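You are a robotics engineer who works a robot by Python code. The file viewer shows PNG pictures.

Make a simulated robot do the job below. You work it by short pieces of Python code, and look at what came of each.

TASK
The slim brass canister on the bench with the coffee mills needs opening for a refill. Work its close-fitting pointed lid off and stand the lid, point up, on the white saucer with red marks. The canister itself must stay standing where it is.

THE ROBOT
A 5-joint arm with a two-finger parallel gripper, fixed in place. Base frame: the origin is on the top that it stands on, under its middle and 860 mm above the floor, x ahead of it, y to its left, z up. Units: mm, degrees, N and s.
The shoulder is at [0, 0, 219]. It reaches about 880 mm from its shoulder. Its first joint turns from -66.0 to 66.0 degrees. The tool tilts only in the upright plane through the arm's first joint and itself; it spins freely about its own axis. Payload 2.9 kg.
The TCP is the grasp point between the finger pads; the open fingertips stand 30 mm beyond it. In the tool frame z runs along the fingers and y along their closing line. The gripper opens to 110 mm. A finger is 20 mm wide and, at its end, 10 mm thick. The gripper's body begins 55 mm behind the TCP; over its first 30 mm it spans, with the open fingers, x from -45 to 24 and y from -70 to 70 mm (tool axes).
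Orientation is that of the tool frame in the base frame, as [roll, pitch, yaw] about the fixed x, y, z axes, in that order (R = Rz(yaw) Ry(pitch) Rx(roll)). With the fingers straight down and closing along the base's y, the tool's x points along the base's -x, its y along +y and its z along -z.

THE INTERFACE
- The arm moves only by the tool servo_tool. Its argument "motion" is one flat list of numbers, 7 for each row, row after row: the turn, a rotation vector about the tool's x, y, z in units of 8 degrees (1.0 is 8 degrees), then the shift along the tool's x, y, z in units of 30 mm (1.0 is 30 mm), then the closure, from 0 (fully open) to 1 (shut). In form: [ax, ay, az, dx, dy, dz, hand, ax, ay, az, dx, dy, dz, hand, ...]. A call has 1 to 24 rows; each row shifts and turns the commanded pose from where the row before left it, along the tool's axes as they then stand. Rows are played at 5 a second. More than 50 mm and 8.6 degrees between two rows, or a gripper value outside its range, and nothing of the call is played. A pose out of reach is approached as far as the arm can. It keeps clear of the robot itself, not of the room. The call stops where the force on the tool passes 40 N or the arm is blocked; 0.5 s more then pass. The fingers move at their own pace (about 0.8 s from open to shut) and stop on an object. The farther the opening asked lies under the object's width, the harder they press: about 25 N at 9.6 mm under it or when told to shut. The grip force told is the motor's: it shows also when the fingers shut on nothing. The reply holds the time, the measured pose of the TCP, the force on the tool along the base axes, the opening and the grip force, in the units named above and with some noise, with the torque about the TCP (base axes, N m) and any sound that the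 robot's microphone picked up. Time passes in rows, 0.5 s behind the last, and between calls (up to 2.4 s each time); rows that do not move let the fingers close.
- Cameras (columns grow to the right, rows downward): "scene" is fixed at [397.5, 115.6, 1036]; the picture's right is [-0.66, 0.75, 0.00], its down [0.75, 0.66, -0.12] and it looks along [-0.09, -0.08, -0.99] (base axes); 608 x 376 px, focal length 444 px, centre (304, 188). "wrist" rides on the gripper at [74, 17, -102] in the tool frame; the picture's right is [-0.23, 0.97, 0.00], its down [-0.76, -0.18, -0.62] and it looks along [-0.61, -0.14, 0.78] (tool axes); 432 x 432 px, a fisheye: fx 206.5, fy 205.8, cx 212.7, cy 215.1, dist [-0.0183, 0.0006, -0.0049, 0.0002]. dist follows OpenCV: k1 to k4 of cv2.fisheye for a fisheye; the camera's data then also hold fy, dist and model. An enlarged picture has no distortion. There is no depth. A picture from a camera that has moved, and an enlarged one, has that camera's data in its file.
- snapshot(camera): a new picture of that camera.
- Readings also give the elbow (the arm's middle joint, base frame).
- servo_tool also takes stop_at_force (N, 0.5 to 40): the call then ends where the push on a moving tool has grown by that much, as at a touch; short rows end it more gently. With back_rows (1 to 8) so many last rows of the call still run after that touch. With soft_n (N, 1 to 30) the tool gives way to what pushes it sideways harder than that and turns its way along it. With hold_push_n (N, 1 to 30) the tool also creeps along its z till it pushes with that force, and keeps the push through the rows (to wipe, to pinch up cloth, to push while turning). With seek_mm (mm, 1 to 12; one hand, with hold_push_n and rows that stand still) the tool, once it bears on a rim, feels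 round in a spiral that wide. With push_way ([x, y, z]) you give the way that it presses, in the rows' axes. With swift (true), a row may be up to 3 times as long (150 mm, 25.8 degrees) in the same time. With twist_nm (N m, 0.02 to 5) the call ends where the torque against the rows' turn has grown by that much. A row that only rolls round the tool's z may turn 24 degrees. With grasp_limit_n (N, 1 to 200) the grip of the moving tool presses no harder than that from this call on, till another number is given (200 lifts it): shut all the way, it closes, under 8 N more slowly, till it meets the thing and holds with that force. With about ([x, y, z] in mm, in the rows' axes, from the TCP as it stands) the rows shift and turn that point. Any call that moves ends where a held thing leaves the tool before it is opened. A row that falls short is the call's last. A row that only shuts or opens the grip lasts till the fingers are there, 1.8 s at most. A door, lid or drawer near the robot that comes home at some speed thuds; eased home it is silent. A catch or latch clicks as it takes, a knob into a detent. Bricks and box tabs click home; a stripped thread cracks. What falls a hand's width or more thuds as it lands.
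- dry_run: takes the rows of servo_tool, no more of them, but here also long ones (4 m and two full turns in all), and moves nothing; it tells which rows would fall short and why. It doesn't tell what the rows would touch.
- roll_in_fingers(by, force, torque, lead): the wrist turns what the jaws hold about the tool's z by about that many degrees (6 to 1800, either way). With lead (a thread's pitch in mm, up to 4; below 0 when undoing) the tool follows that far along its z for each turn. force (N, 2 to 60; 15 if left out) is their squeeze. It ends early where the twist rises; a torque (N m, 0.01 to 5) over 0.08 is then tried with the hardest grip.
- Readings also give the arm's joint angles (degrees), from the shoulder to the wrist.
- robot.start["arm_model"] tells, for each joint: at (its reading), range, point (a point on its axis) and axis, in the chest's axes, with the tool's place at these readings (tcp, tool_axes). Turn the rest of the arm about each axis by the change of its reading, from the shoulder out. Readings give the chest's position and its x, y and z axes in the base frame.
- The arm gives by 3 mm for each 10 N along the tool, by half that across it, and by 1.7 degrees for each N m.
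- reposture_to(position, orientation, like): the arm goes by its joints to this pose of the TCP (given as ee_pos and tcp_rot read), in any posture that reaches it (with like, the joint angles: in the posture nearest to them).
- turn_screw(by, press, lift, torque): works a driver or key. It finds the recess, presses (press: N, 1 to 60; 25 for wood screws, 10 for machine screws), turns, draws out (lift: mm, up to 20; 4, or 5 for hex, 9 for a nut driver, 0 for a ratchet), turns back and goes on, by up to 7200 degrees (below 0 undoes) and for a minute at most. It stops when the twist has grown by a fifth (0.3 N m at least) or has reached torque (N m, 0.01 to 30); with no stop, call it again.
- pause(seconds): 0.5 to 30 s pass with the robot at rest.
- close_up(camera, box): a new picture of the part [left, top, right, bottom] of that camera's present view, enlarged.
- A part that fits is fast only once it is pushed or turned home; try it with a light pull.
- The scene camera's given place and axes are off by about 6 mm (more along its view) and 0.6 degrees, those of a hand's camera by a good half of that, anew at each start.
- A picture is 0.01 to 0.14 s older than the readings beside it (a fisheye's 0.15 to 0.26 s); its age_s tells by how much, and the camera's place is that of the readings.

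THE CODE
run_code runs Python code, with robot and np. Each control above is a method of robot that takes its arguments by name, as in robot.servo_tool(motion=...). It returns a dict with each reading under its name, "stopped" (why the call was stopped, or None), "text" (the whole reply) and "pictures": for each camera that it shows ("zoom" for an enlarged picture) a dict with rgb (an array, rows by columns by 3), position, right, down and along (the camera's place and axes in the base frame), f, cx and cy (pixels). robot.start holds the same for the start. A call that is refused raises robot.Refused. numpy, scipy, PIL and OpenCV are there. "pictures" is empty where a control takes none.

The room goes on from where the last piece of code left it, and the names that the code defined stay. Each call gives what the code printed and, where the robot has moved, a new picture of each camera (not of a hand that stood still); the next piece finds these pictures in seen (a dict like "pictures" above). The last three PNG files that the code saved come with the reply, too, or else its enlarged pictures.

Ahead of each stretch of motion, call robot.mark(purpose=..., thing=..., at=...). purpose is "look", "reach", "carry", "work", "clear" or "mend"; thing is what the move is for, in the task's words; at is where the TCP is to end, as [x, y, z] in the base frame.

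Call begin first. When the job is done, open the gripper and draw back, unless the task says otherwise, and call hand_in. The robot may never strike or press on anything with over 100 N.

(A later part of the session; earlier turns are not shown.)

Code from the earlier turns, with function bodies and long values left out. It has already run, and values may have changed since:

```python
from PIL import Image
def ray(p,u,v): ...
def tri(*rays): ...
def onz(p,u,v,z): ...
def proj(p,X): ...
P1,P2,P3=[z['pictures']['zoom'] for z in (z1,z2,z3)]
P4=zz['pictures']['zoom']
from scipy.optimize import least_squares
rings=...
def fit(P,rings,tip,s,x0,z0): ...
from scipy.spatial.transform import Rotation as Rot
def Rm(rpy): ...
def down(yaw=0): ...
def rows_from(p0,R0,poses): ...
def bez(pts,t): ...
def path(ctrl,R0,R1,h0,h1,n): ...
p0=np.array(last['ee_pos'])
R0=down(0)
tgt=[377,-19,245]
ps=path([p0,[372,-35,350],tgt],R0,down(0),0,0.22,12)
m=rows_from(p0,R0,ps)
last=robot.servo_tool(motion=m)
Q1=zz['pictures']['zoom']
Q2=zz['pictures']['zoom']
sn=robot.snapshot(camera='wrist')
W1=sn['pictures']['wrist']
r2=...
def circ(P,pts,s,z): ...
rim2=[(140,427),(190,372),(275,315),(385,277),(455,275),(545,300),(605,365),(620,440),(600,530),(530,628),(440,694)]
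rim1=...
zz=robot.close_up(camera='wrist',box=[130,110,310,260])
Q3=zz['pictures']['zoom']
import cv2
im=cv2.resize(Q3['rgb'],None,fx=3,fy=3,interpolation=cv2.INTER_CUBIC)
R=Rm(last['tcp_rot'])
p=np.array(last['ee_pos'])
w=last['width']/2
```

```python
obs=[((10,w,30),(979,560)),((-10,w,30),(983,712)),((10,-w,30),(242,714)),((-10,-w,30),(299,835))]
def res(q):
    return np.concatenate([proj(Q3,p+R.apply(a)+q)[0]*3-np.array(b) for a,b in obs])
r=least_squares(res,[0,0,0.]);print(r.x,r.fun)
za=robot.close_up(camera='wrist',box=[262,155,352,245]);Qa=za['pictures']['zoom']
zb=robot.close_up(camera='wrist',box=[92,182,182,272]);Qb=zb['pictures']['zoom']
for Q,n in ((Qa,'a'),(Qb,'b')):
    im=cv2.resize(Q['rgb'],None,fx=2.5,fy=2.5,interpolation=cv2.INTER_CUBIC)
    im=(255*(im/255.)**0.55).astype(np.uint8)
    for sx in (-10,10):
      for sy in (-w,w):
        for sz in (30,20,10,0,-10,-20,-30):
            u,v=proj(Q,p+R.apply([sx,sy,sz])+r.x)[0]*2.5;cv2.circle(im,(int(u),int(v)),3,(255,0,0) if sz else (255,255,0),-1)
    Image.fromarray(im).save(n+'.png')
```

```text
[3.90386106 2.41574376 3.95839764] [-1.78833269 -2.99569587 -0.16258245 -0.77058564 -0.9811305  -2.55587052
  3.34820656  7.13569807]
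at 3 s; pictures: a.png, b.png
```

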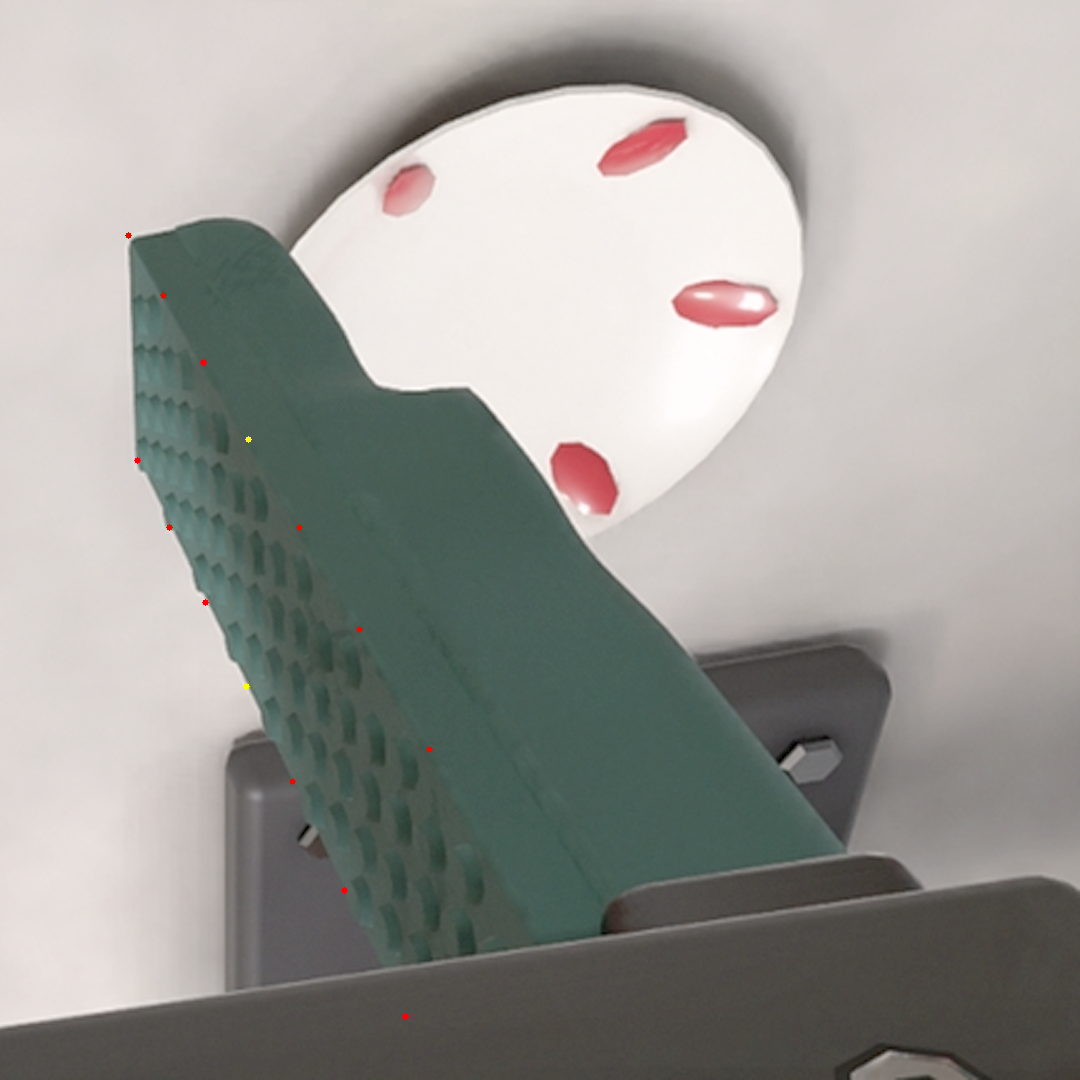

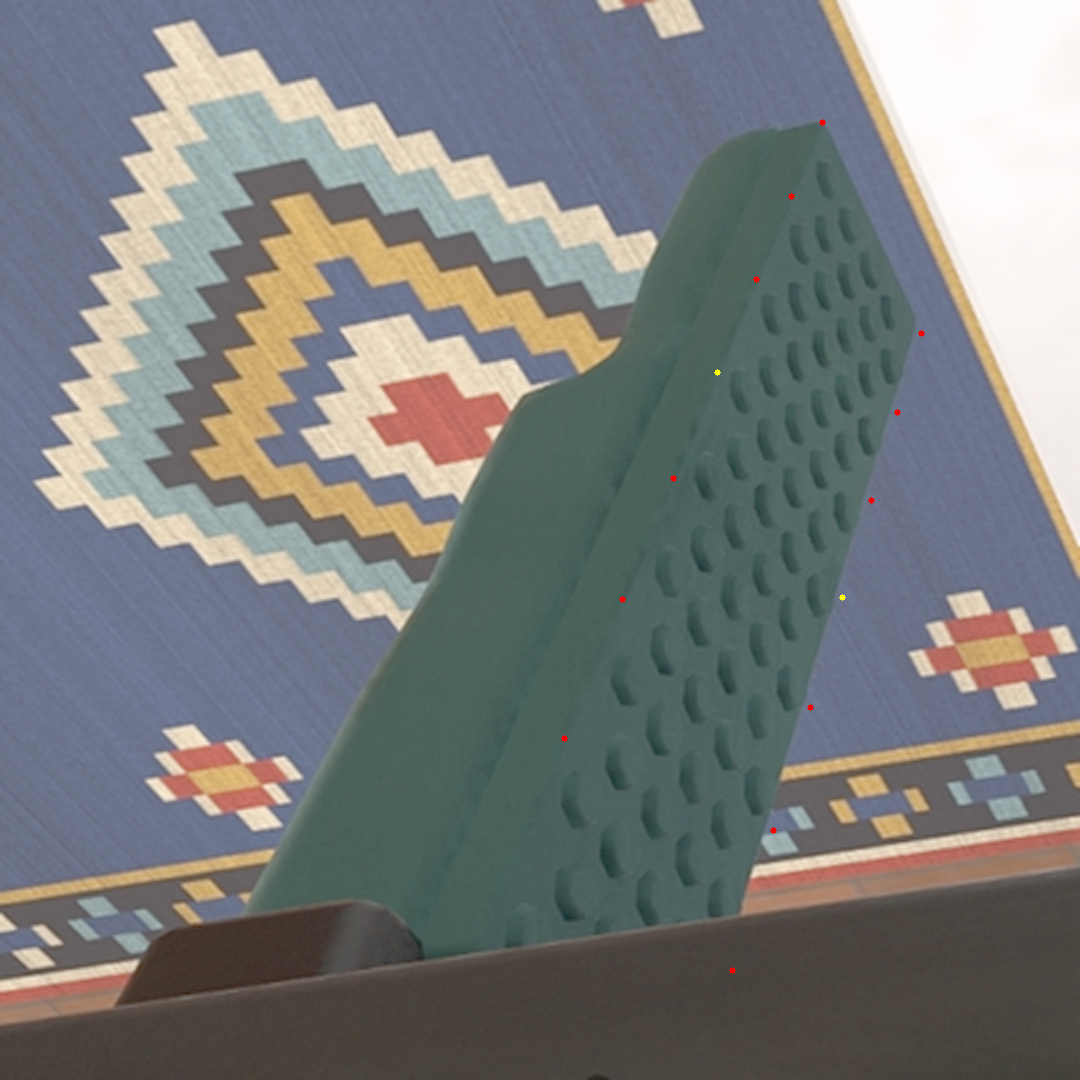

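```python
off=np.array([3.6,2.2,3.5])
cur=np.array([377.3,-19.4,245.6])
tgt=np.array([375,-21.4,155.])
ps=path([cur,[375,-21.4,215],tgt],down(0),down(0),0.22,0.33,9)
ps+= [ps[-1]]*3
last=robot.servo_tool(motion=rows_from(cur,down(0),ps));print(last['text']);cur=tgt
zz=robot.close_up(camera='wrist',box=[130,100,310,280]);Q4=zz['pictures']['zoom']
print({a:b for a,b in Q4.items() if a!='rgb'})
im=cv2.resize(Q4['rgb'],None,fx=3,fy=3,interpolation=cv2.INTER_CUBIC)
Image.fromarray((255*(im/255.)**0.7).astype(np.uint8)).save('a.png')
```

```text
time: 5.4
ee_pos: [375.5, -22.3, 156.3]
tcp_rot: [180.0, -0.1, 179.9]
wrist_force: [0.3, 0.6, -0.3]
mean force: [0.29, 0.07, 0.07]
torque: [0.03, 0.0, 0.0]
width: 74.8
gripper_force: 0.0
joint angles: [3.4, 11.0, 0.0, 117.8, 0.0, 51.4, -3.3]
elbow: [92.0, -3.1, 547.0]
joints allow a turn about the tool's z of: [170.0, -160.0]
chest position: [1.0, 0.1, 218.2]
chest axes: [[1.0, 0.0, 0.0], [0.0, 1.0, 0.0], [0.0, 0.0, 1.0]]
{'position': array([302.5,  -4.7, 257.8]), 'right': array([ 2.292e-01,  9.734e-01, -9.000e-04]), 'down': array([ 0.7642, -0.1793,  0.6195]), 'along': array([ 0.6029, -0.1426, -0.785 ]), 'f': 403.1, 'cx': 195.1, 'cy': 284.5, 'age_s': 0.226}
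at 5 s; pictures: scene, wrist, a.png
```

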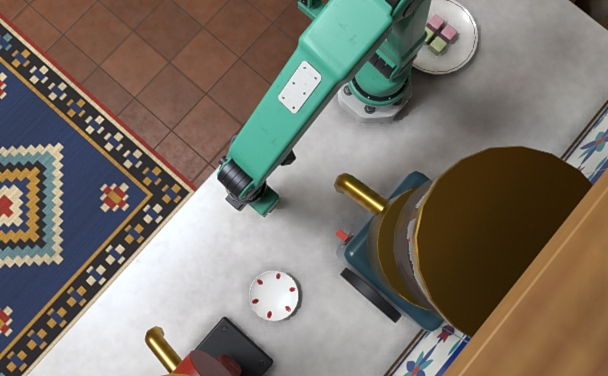

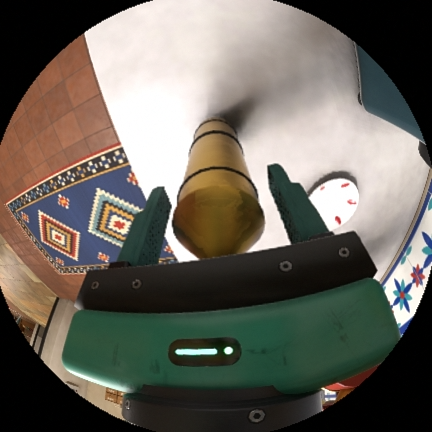

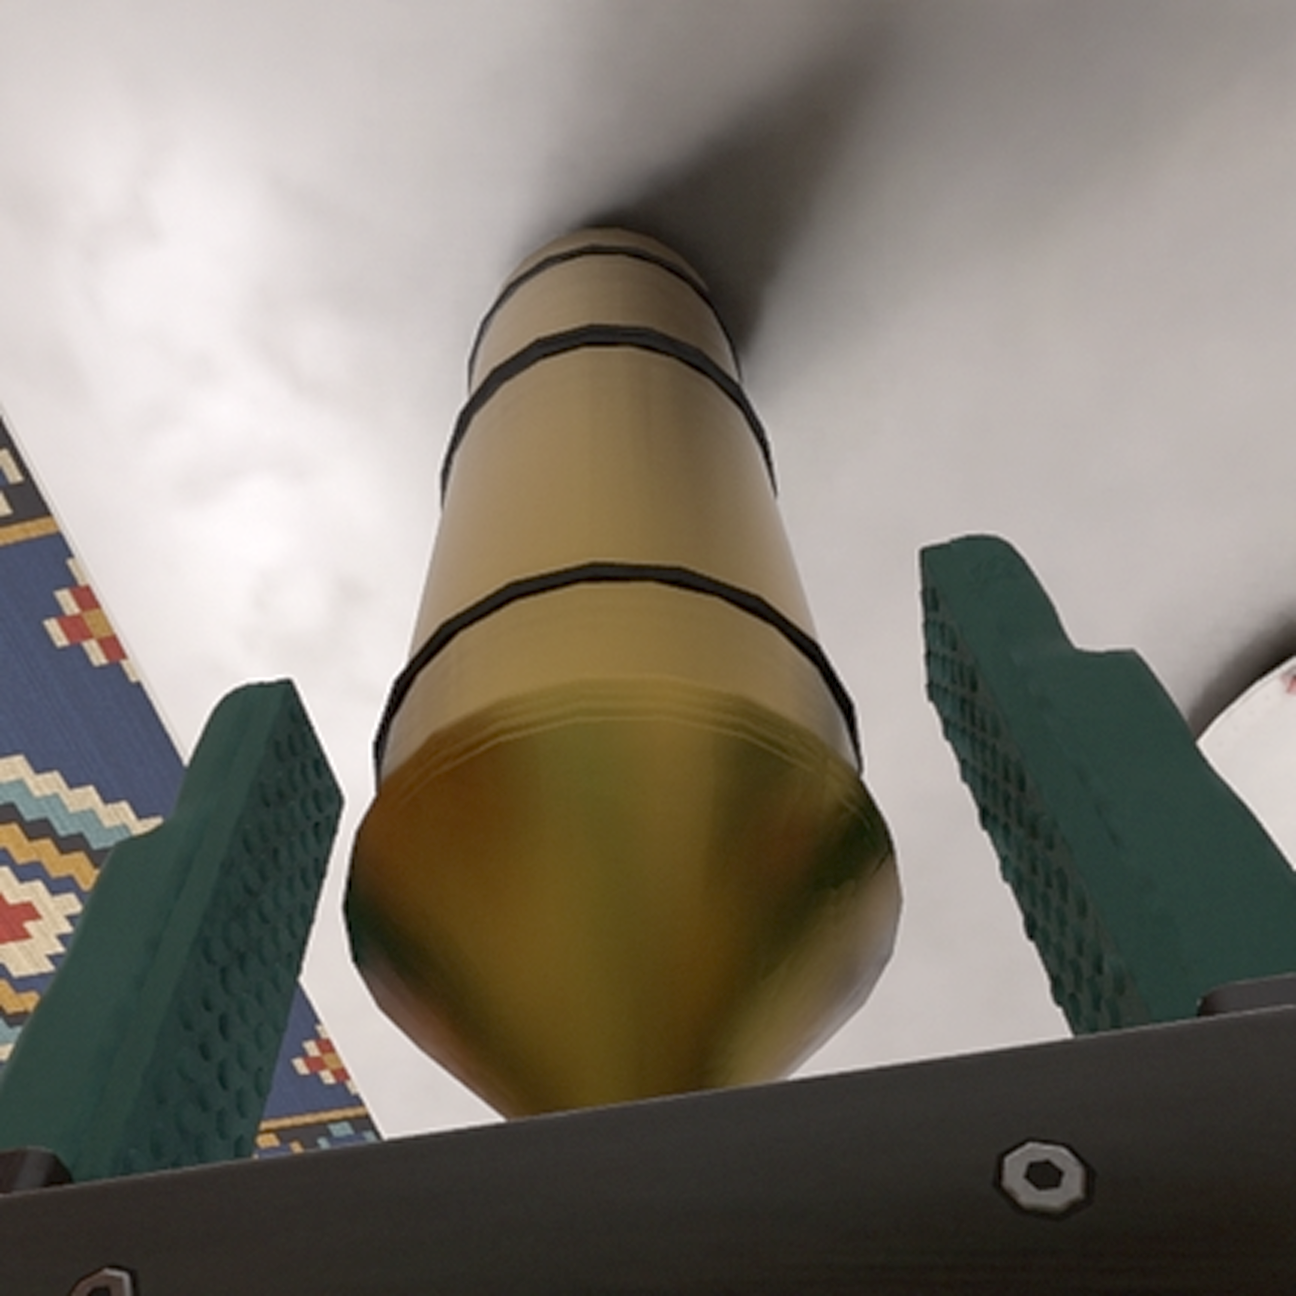

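```python
R=Rm(last['tcp_rot']);p=np.array(last['ee_pos']);w=last['width']/2
obs=[((10,w,30),(919,549)),((-10,w,30),(928,698)),((10,-w,30),(290,679)),((-10,-w,30),(344,802))]
r=least_squares(lambda q:np.concatenate([proj(Q4,p+R.apply(a)+q)[0]*3-np.array(b) for a,b in obs]),[0,0,0.]);print(r.x,r.fun, 'TCP as seen',p+r.x)
r4={'bot':[(603,226),(560,235),(650,237)],
'b1':[(603,249),(545,264),(500,300),(475,350),(660,262),(705,298),(735,355)],
'b2':[(605,335),(540,350),(485,393),(452,450),(670,346),(725,385),(765,445)],
'b3':[(600,571),(520,588),(440,640),(395,700),(680,577),(760,610),(820,660),(850,720)],
'top':[(600,678),(520,690),(440,730),(380,790),(357,830),(343,908),(690,682),(770,708),(865,785),(893,840),(903,905)]}
for n,z in (('bot',0),('b1',20),('b2',73.5),('b3',152),('top',171.5)):
    X=np.array([onz(Q4,u/3,v/3,z) for u,v in r4[n]])
    rr=26.5 if n[0]=='b' and n!='bot' else 26.1
    f=least_squares(lambda q:np.hypot(X[:,0]-q[0],X[:,1]-q[1])-rr,[378,-19.])
    print(n,f.x.round(1),f.fun.round(1),circ(Q4,r4[n],3,z))
```

```text
[0.73922268 3.22393902 3.90920487] [-1.59770681 -3.36400445 -0.50764623 -1.83066997 -0.50925624 -0.67152654
  2.96108936  6.61723952] TCP as seen [376.23922268 -19.07606098 160.20920487]
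bot [376.9 -19. ] [ 0.2 -0.1 -0.1] (array([373.4, -18.1,  22.6]), np.float64(0.0))
b1 [377.4 -19. ] [ 0.3  0.1 -0.  -0.5  0.1 -0.3 -0.3] (array([376.5, -18.7,  25.8]), np.float64(0.2))
b2 [377.7 -18.8] [ 0.3  0.2 -0.2 -0.4  0.2 -0.4 -0.3] (array([376.7, -18.6,  25.7]), np.float64(0.31))
b3 [377.6 -19.1] [ 0.3  0.3 -0.3 -0.6  0.3 -0.1 -0.1 -0.5] (array([376.2, -18.6,  25.3]), np.float64(0.17))
top [377.1 -18.8] [-0.   0.3  0.1 -0.1 -0.1  0.2  0.  -0.1 -0.2 -0.1  0.4] (array([377.3, -18.9,  26.2]), np.float64(0.28))
at 5 s; pictures: none, as the robot has not moved
```

```python
B0=robot.close_up(camera='wrist',box=[180,105,250,175])['pictures']['zoom']
last=robot.servo_tool(motion=[0,0,0,0,0,0,1]*3,grasp_limit_n=12);print(last['text'])
B1=robot.close_up(camera='wrist',box=[180,105,250,175])['pictures']['zoom']
def side(*Ps,s=1.6,name='a.png',g=0.8):
    im=np.hstack([cv2.resize(P['rgb'],None,fx=s,fy=s,interpolation=cv2.INTER_CUBIC) for P in Ps])
    Image.fromarray((255*(im/255.)**g).astype(np.uint8)).save(name)
side(B0,B1)
```

```text
time: 7.8
ee_pos: [375.5, -22.3, 156.3]
tcp_rot: [180.0, -0.1, 179.9]
wrist_force: [0.4, 0.0, 0.0]
mean force: [-0.07, 0.06, 0.08]
torque: [0.01, 0.01, 0.02]
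width: 50.3
gripper_force: 12.3
joint angles: [3.4, 11.0, 0.0, 117.8, 0.0, 51.4, -3.3]
elbow: [92.0, -3.1, 547.0]
joints allow a turn about the tool's z of: [170.0, -160.0]
chest position: [1.0, 0.1, 218.2]
chest axes: [[1.0, 0.0, 0.0], [0.0, 1.0, 0.0], [0.0, 0.0, 1.0]]
at 8 s; pictures: scene, wrist, a.png
```

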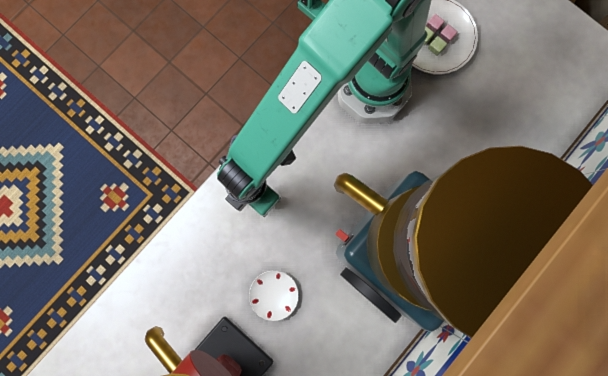

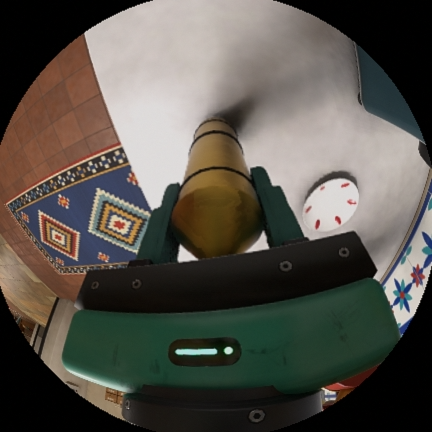

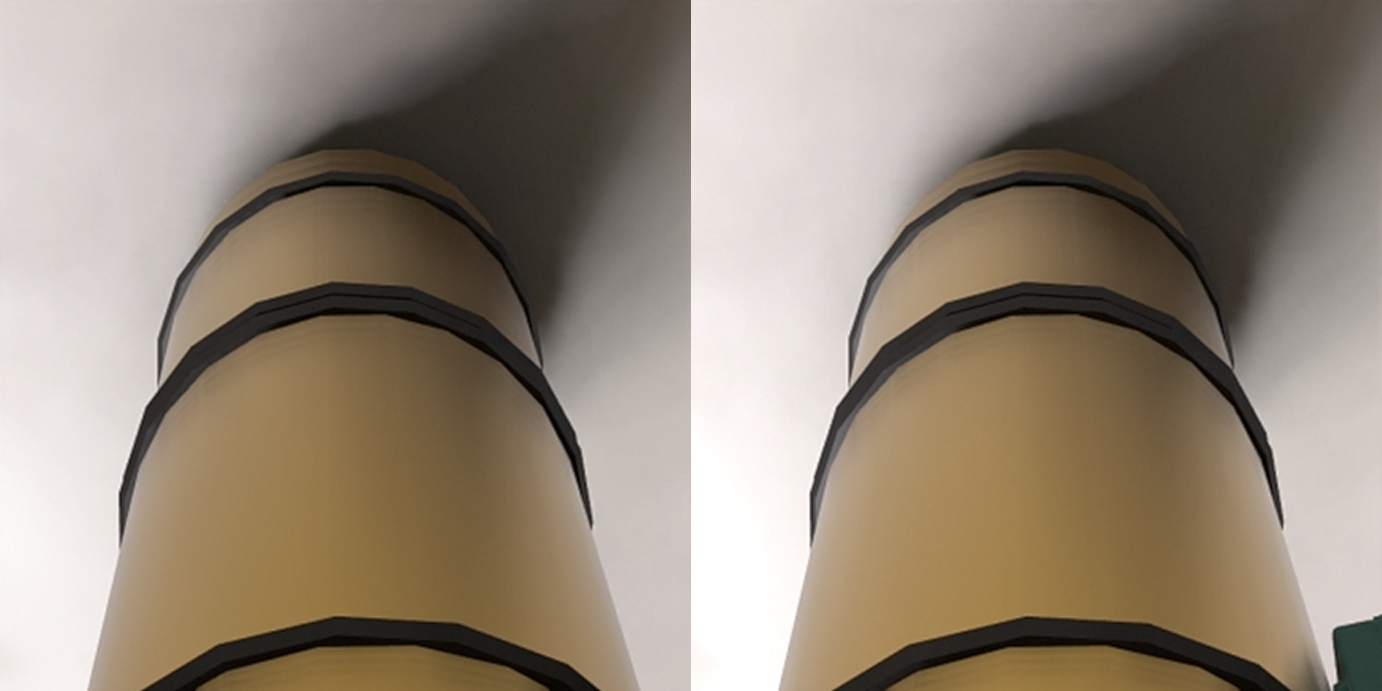

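```python
robot.mark(purpose='work',thing='pointed lid of the brass canister',at=[375.5,-22.3,275])
last=robot.servo_tool(motion=[0,0,0,0,0,-0.75/30,1]*8+[0,0,0,0,0,0,1]*3);print(last['text'])
B2=robot.close_up(camera='wrist',box=[180,105,250,175])['pictures']['zoom']
side(B1,B2)
```

```text
time: 10.1
ee_pos: [374.8, -21.8, 161.9]
tcp_rot: [180.0, -0.1, 179.9]
wrist_force: [0.8, -0.2, 0.2]
mean force: [0.02, -0.27, -0.71]
torque: [-0.01, -0.01, 0.01]
width: 50.3
gripper_force: 11.7
joint angles: [3.4, 10.4, 0.0, 117.4, 0.0, 52.5, -3.3]
elbow: [90.2, -4.7, 549.4]
joints allow a turn about the tool's z of: [170.0, -160.0]
chest position: [1.0, 0.1, 218.2]
chest axes: [[1.0, 0.0, 0.0], [0.0, 1.0, 0.0], [0.0, 0.0, 1.0]]
at 10 s; pictures: scene, wrist, a.png
```

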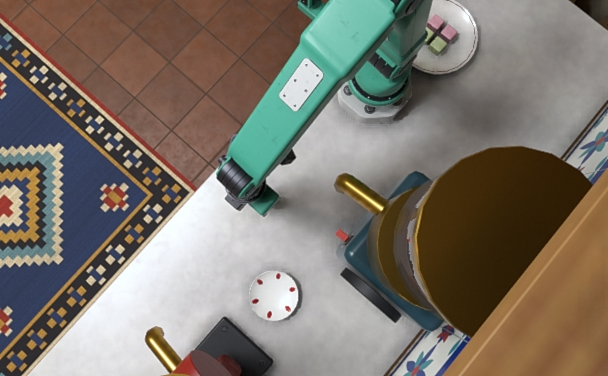

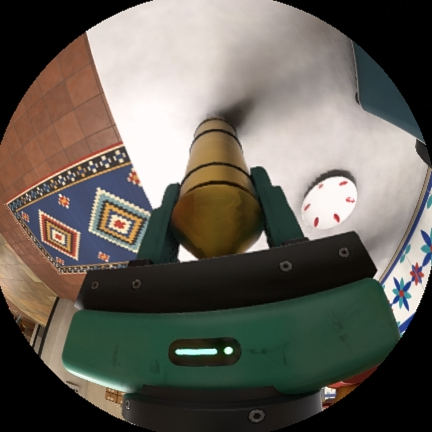

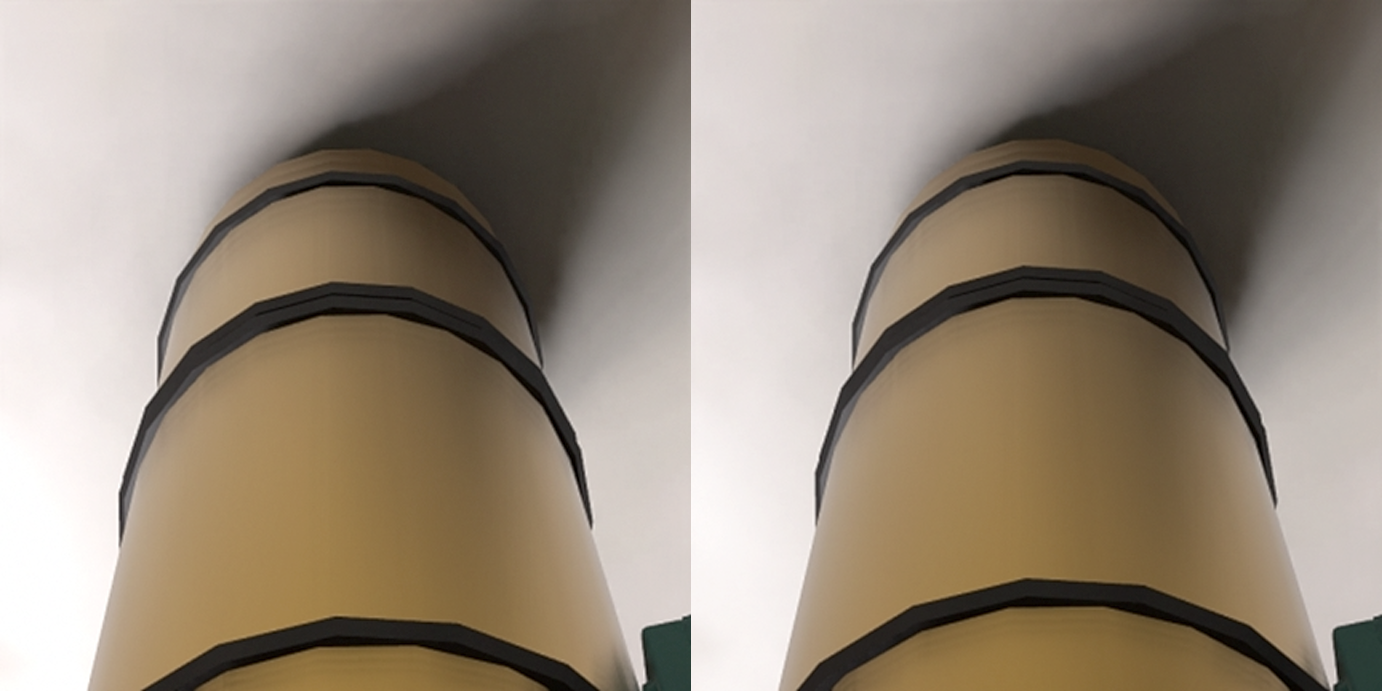

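```python
zz=robot.close_up(camera='wrist',box=[130,100,310,280]);Q5=zz['pictures']['zoom']
side(Q5,s=3,g=0.7)
zz=robot.close_up(camera='wrist',box=[165,160,275,270]);Q6=zz['pictures']['zoom']
side(Q6,s=3,g=0.6,name='b.png')
```

```text
at 10 s; pictures: a.png, b.png
```

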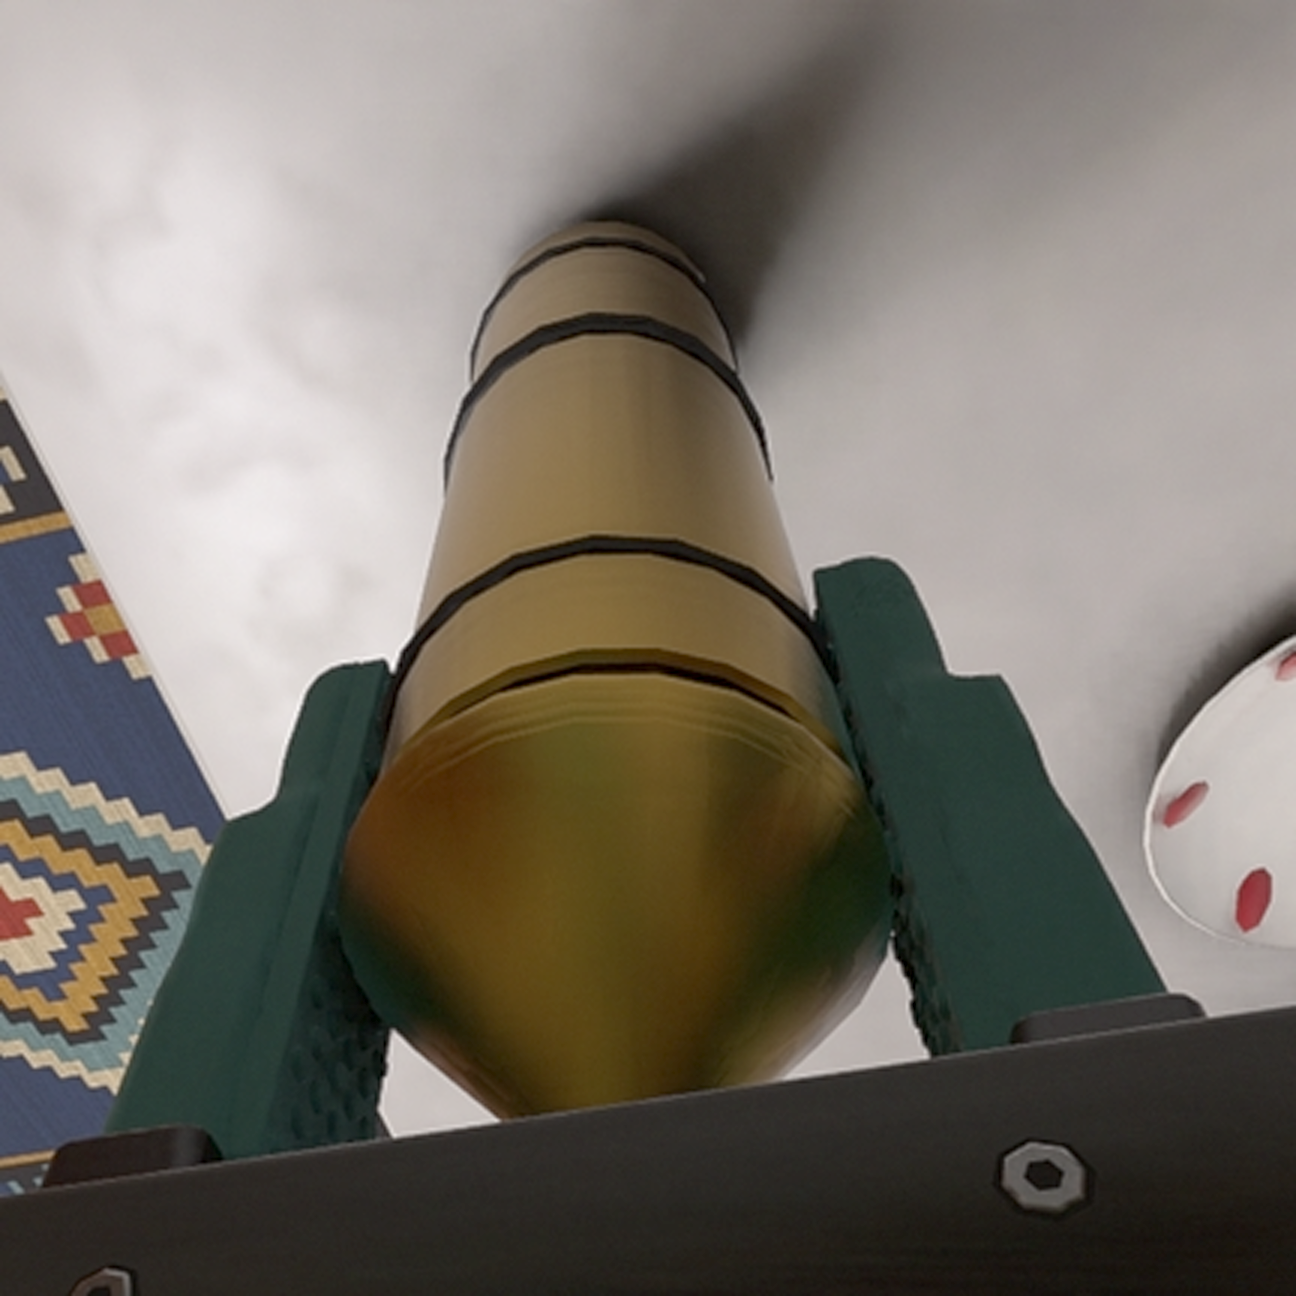

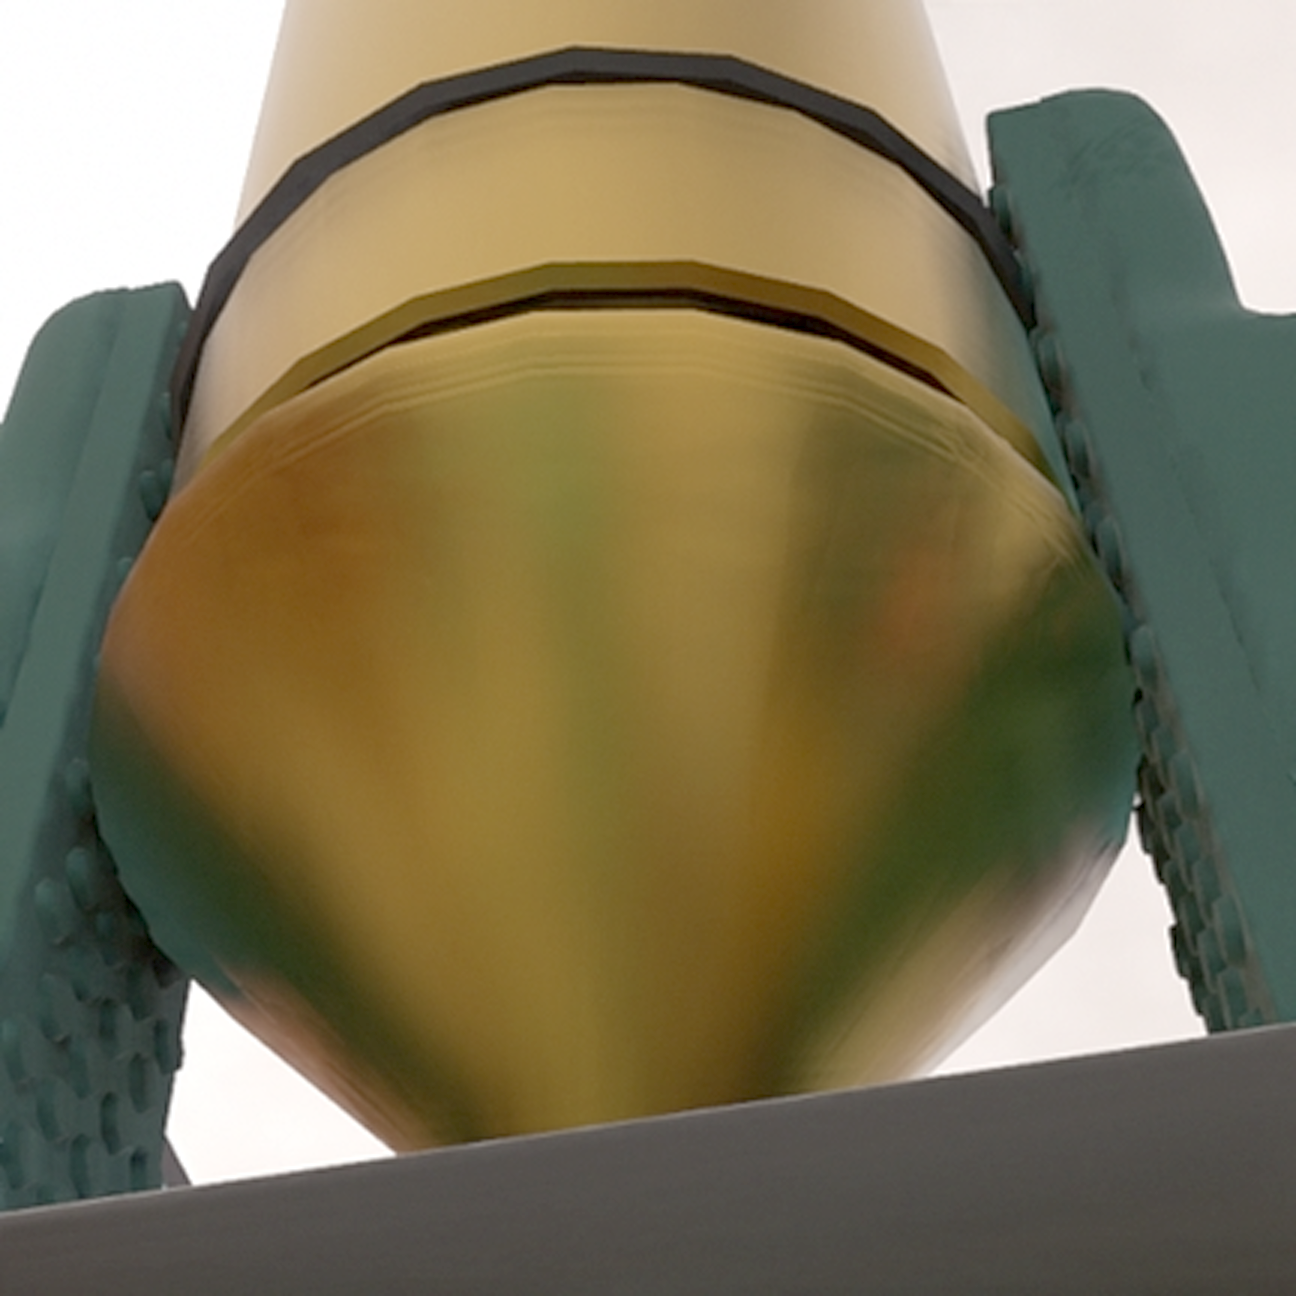

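```python
Qs=robot.start['pictures']['wrist']
for Q,a,b,wd in ((Q3,(979,560),(242,714),86.2),(Q4,(919,549),(290,679),74.8),(Q5,(814,570),(388,660),50.3)):
    z=Q['position'][2]-130
    A=onz(Q,a[0]/3,a[1]/3,z);B=onz(Q,b[0]/3,b[1]/3,z)
    print(wd,np.linalg.norm(A-B).round(2),((A+B)/2-Q['position']).round(1))
print(Q6['position'],last['ee_pos'])
rimo=[(545,264),(692,260),(830,293),(945,352),(415,297),(302,360),(1035,440),(215,445)]
rimi=[(548,291),(690,288),(815,315),(925,373),(420,322),(315,383)]
fl=[(530,309),(690,309),(840,340),(965,405),(1062,497),(1120,605),(1140,720),(1125,845),(385,345),(265,410),(172,500),(112,615),(88,735),(100,845),(150,935),(1075,935)]
for z in (166,168,170,172): print('rim',z,circ(Q6,rimo,3,z),circ(Q6,rimi,3,z))
for z in (174,176,178,180): print('flange',z,circ(Q6,fl,3,z))
zz=robot.close_up(camera='wrist',box=[195,172,240,205]);side(zz['pictures']['zoom'],s=2.5,g=0.7)
zz=robot.close_up(camera='wrist',box=[290,160,370,240]);Q7=zz['pictures']['zoom'];side(Q7,s=2.5,g=2.5,name='b.png')
im=cv2.resize(P3['rgb'],None,fx=2,fy=2,interpolation=cv2.INTER_CUBIC).astype(float)
Image.fromarray(np.clip((im-170)*3,0,255).astype(np.uint8)).save('c.png')
```

```text
86.2 87.61 [  66.1  -14.5 -130. ]
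74.8 76.35 [  65.2  -14.5 -130. ]
50.3 51.81 [  65.4  -14.2 -130. ]
[302.5  -6.1 265.4] [374.8, -21.8, 161.9]
rim 166 (array([381.7, -21.2,  26.3]), np.float64(0.04)) (array([381.9, -21.3,  25. ]), np.float64(0.1))
rim 168 (array([380.1, -20.9,  25.8]), np.float64(0.04)) (array([380.3, -21. ,  24.5]), np.float64(0.1))
rim 170 (array([378.5, -20.6,  25.2]), np.float64(0.04)) (array([378.7, -20.7,  24. ]), np.float64(0.09))
rim 172 (array([376.9, -20.3,  24.7]), np.float64(0.04)) (array([377.1, -20.4,  23.5]), np.float64(0.09))
flange 174 (array([382. , -21.8,  28.3]), np.float64(0.66))
flange 176 (array([380.2, -21.5,  27.7]), np.float64(0.64))
flange 178 (array([378.5, -21.1,  27.1]), np.float64(0.63))
flange 180 (array([376.7, -20.8,  26.5]), np.float64(0.62))
at 10 s; pictures: a.png, b.png, c.png
```

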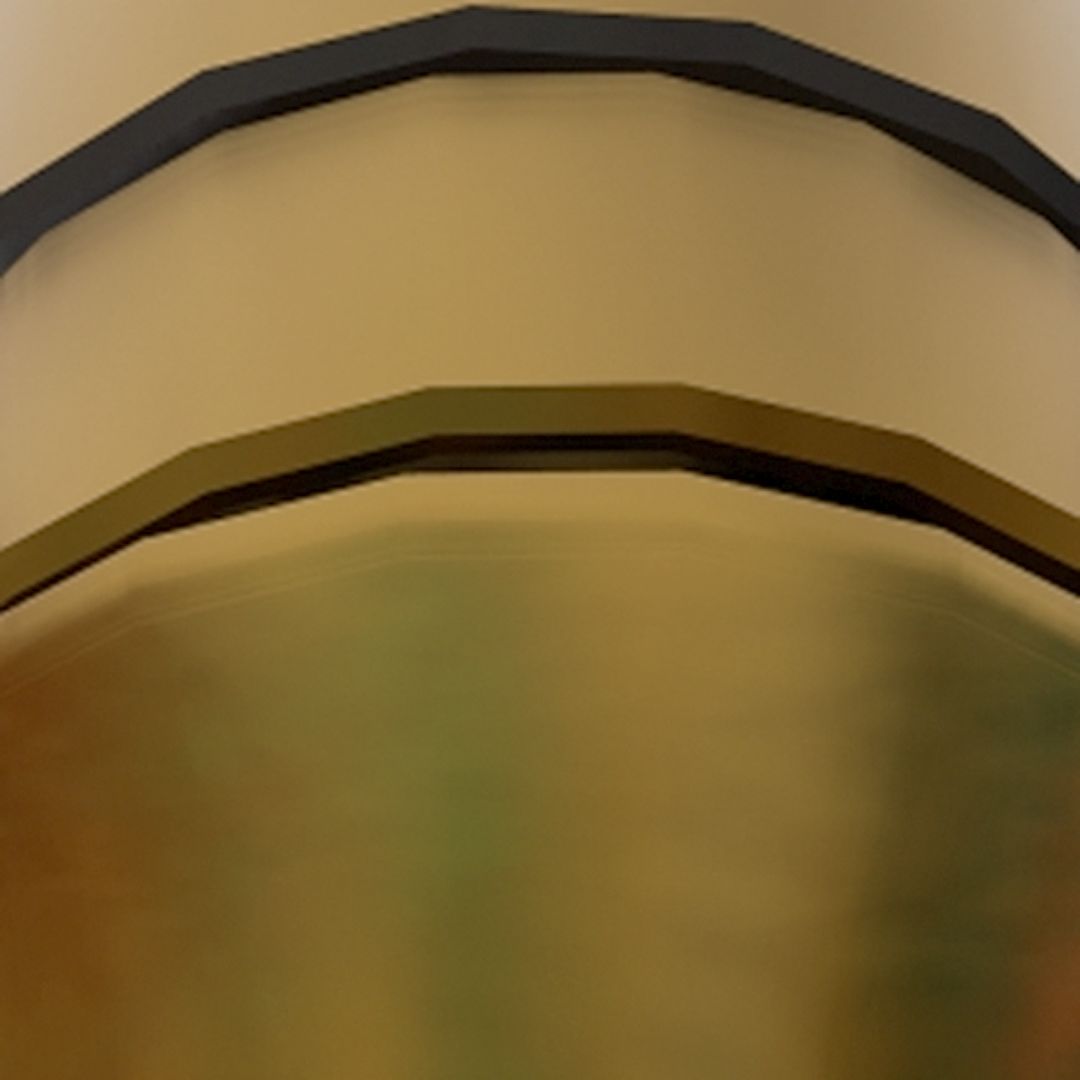

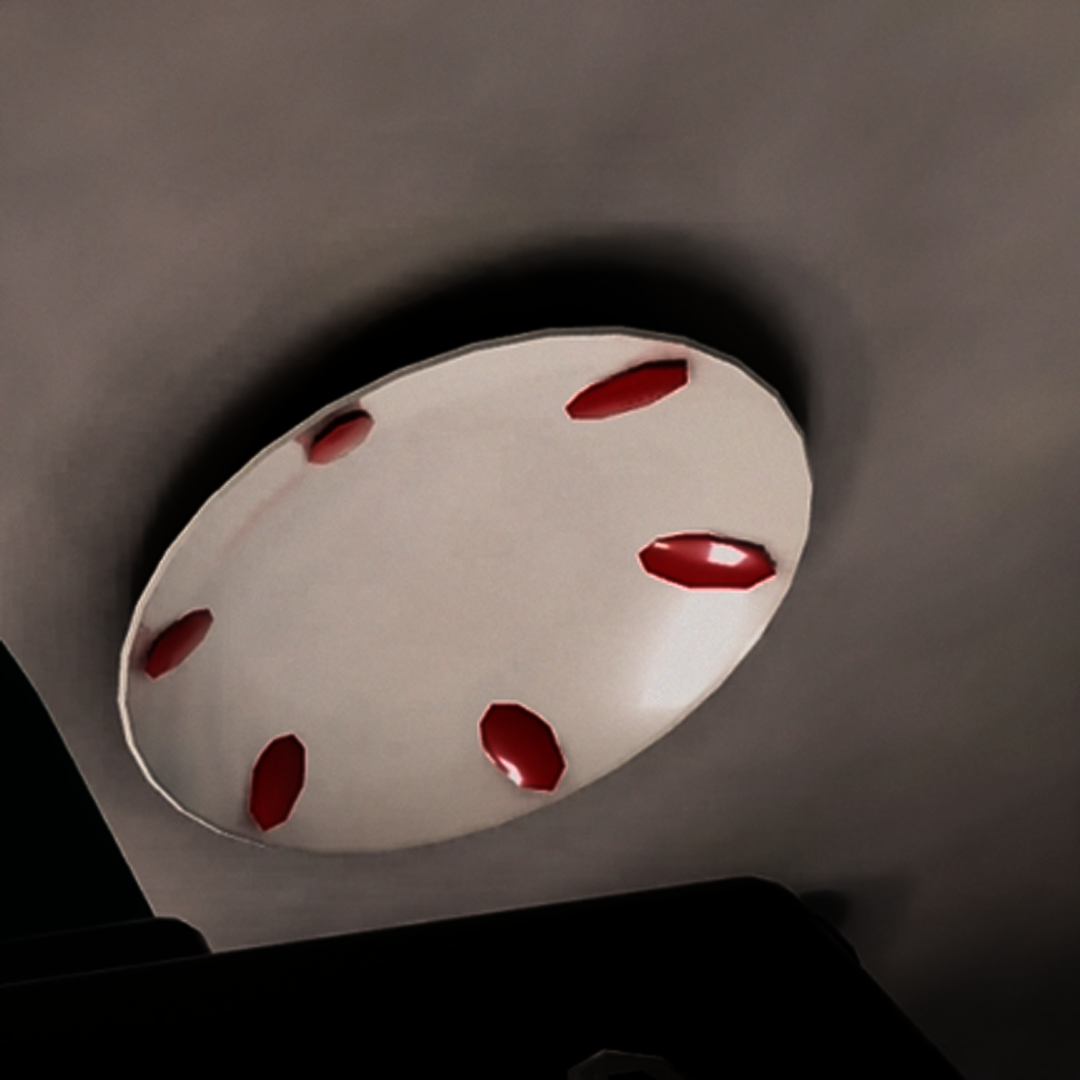

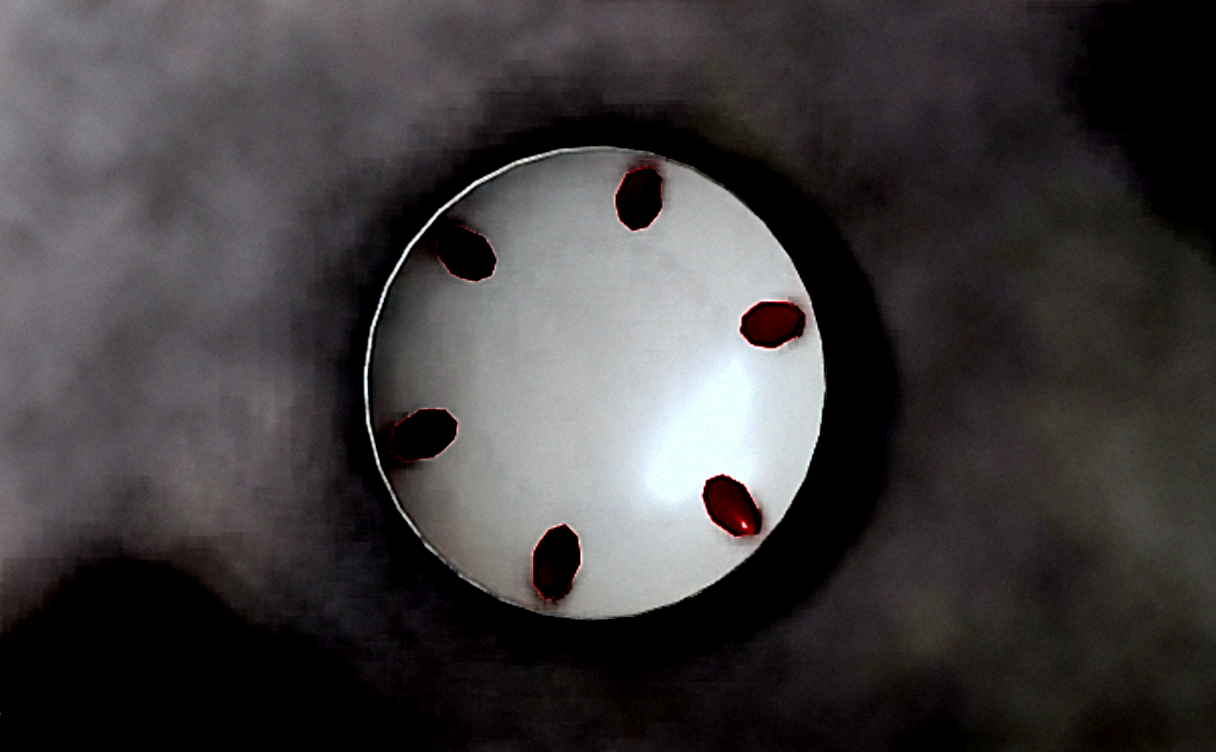

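```python
robot.mark(purpose='mend',thing='pointed lid (grip was too deep to stand it on the saucer)',at=[375.3,-22.1,193.3])
m=[]
for d in (1.5,2.0,1.4,0.7): m+=[0,0,0,0,0,d/30,1]
m+=[0,0,0,0,0,0,1]
m+=[0,0,0,0,0,0,0.43]
s=np.diff(0.5-0.5*np.cos(np.pi*np.arange(6)/5))*36.8
for d in s: m+=[0,0,0,0,0,-d/30,0.43]
last=robot.servo_tool(motion=[float(x) for x in m]);print(last['text'])
zz=robot.close_up(camera='wrist',box=[130,100,310,280]);Q8=zz['pictures']['zoom'];print(Q8['position'])
side(Q8,s=3,g=0.7)
```

```text
time: 13.0
ee_pos: [375.3, -22.8, 191.2]
tcp_rot: [180.0, -0.1, 179.9]
wrist_force: [-0.9, 1.1, -0.1]
torque: [-0.01, 0.03, 0.02]
width: 62.5
gripper_force: 0.0
joint angles: [3.4, 7.7, 0.0, 114.9, 0.0, 57.6, -3.3]
elbow: [74.8, -4.7, 552.0]
joints allow a turn about the tool's z of: [170.0, -160.0]
chest position: [1.0, 0.1, 218.2]
chest axes: [[1.0, 0.0, 0.0], [0.0, 1.0, 0.0], [0.0, 0.0, 1.0]]
[303.6  -5.4 294.6]
at 13 s; pictures: scene, wrist, a.png
```

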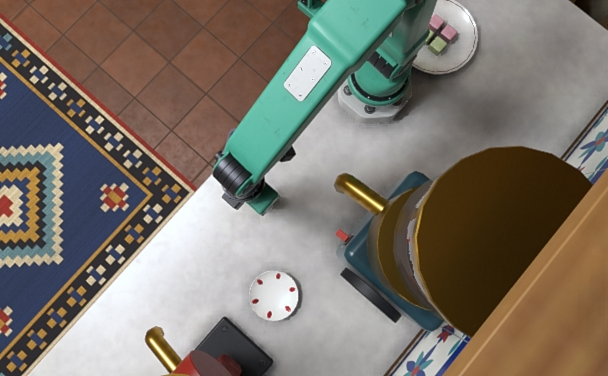

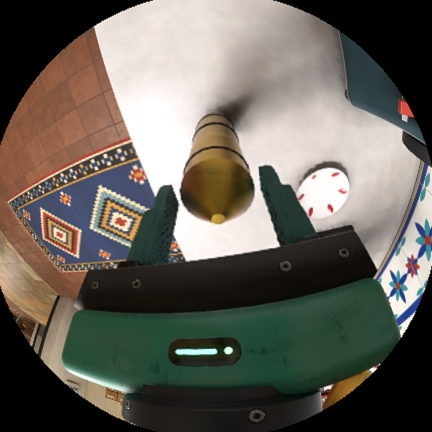

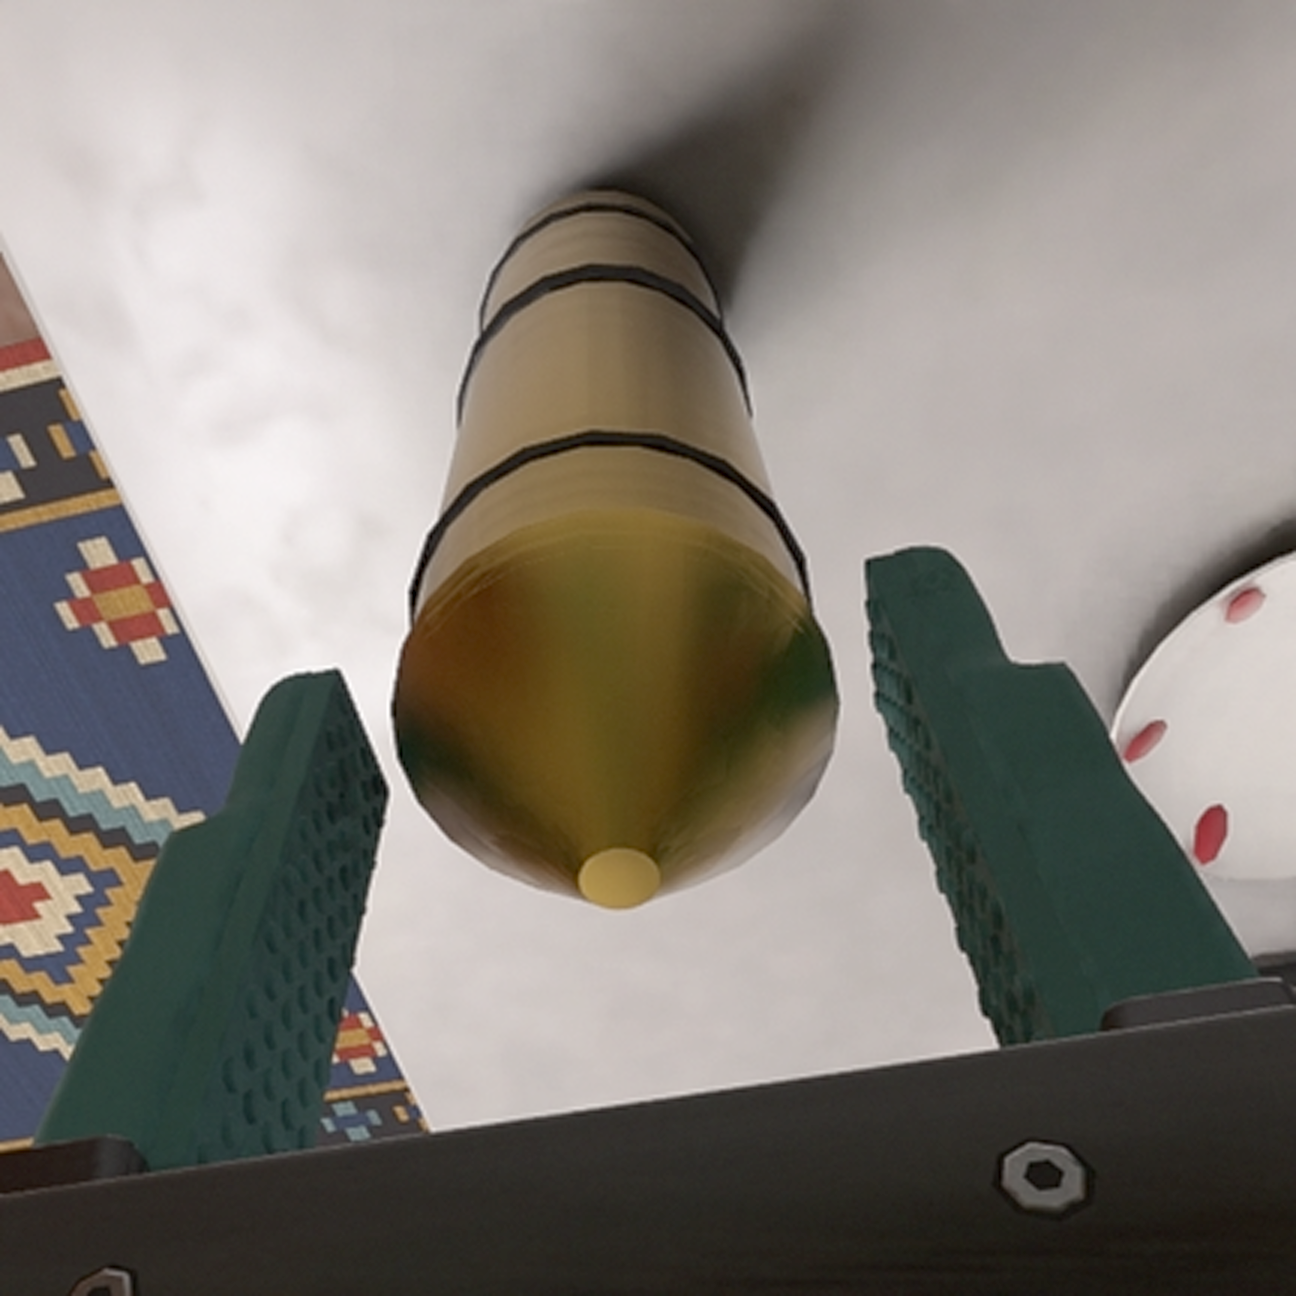

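```python
fl8=[(610,505),(545,513),(480,545),(425,600),(400,660),(391,715),(400,770),(425,815),(670,510),(730,533),(780,572),(815,620),(833,670),(838,720),(825,770)]
for z in (169,171,173): print(z,circ(Q8,fl8,3,z))
z=Q8['position'][2]-130
C=np.array([onz(Q8,u/3,v/3,z) for u,v in [(865,560),(878,706),(339,669),(390,793)]]);print(C.round(1),C.mean(0))
print(onz(Q8,620/3,878/3,200))
print(tri(ray(Q8,620/3,878/3),ray(Q1,539/2.5,915/2.5),ray(P4,790/2.5,763/2.5)))
```

```text
169 (array([381.2, -20.3,  27.3]), np.float64(0.74))
171 (array([380. , -20.1,  26.9]), np.float64(0.72))
173 (array([378.8, -19.9,  26.5]), np.float64(0.71))
[[369.   12.1 164.6]
 [389.   11.9 164.6]
 [368.8 -51.8 164.6]
 [387.9 -51.8 164.6]] [378.67525112 -19.90348437 164.6       ]
[380.25391291 -19.90638447 200.        ]
(array([376.43802729, -19.55172838, 202.60862089]), [np.float64(1.3335898454446198), np.float64(0.43023019468458384), np.float64(1.4341434620857687)])
at 13 s; pictures: none, as the robot has not moved
```

```python
robot.mark(purpose='work',thing='pointed lid of the brass canister',at=[375.3,-22.3,240])
last=robot.servo_tool(motion=[0,0,0,0,0,0,1]*3,grasp_limit_n=12);print(last['text'])
assert 48<last['width']<53
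G0=robot.close_up(camera='wrist',box=[160,100,280,235])['pictures']['zoom']
last=robot.servo_tool(motion=[0,0,0,0,0,-0.8/30,1]*3+[0,0,0,0,0,-1.2/30,1]*10+[0,0,0,0,0,0,1]*2);print(last['text'])
G1=robot.close_up(camera='wrist',box=[160,100,280,235])['pictures']['zoom']
side(G0,G1,s=2,g=0.7)
```

```text
time: 14.5
ee_pos: [375.3, -22.8, 191.5]
tcp_rot: [180.0, -0.1, 179.9]
wrist_force: [-0.1, 0.4, -0.3]
mean force: [-0.08, 0.09, 0.1]
torque: [-0.03, 0.0, -0.01]
width: 50.4
gripper_force: 11.2
joint angles: [3.4, 7.7, 0.0, 114.9, 0.0, 57.6, -3.3]
elbow: [72.9, -2.4, 551.3]
joints allow a turn about the tool's z of: [170.0, -160.0]
chest position: [1.0, 0.1, 218.2]
chest axes: [[1.0, 0.0, 0.0], [0.0, 1.0, 0.0], [0.0, 0.0, 1.0]]
time: 17.6
ee_pos: [374.7, -21.5, 205.9]
tcp_rot: [180.0, -0.1, 179.9]
wrist_force: [1.0, 0.0, -0.1]
mean force: [-0.4, -0.32, -0.29]
torque: [0.02, 0.0, -0.02]
width: 50.4
gripper_force: 11.8
joint angles: [3.4, 6.6, 0.0, 113.6, 0.0, 60.1, -3.3]
elbow: [67.2, -2.7, 552.3]
joints allow a turn about the tool's z of: [170.0, -160.0]
chest position: [1.0, 0.1, 218.2]
chest axes: [[1.0, 0.0, 0.0], [0.0, 1.0, 0.0], [0.0, 0.0, 1.0]]
at 18 s; pictures: scene, wrist, a.png
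```

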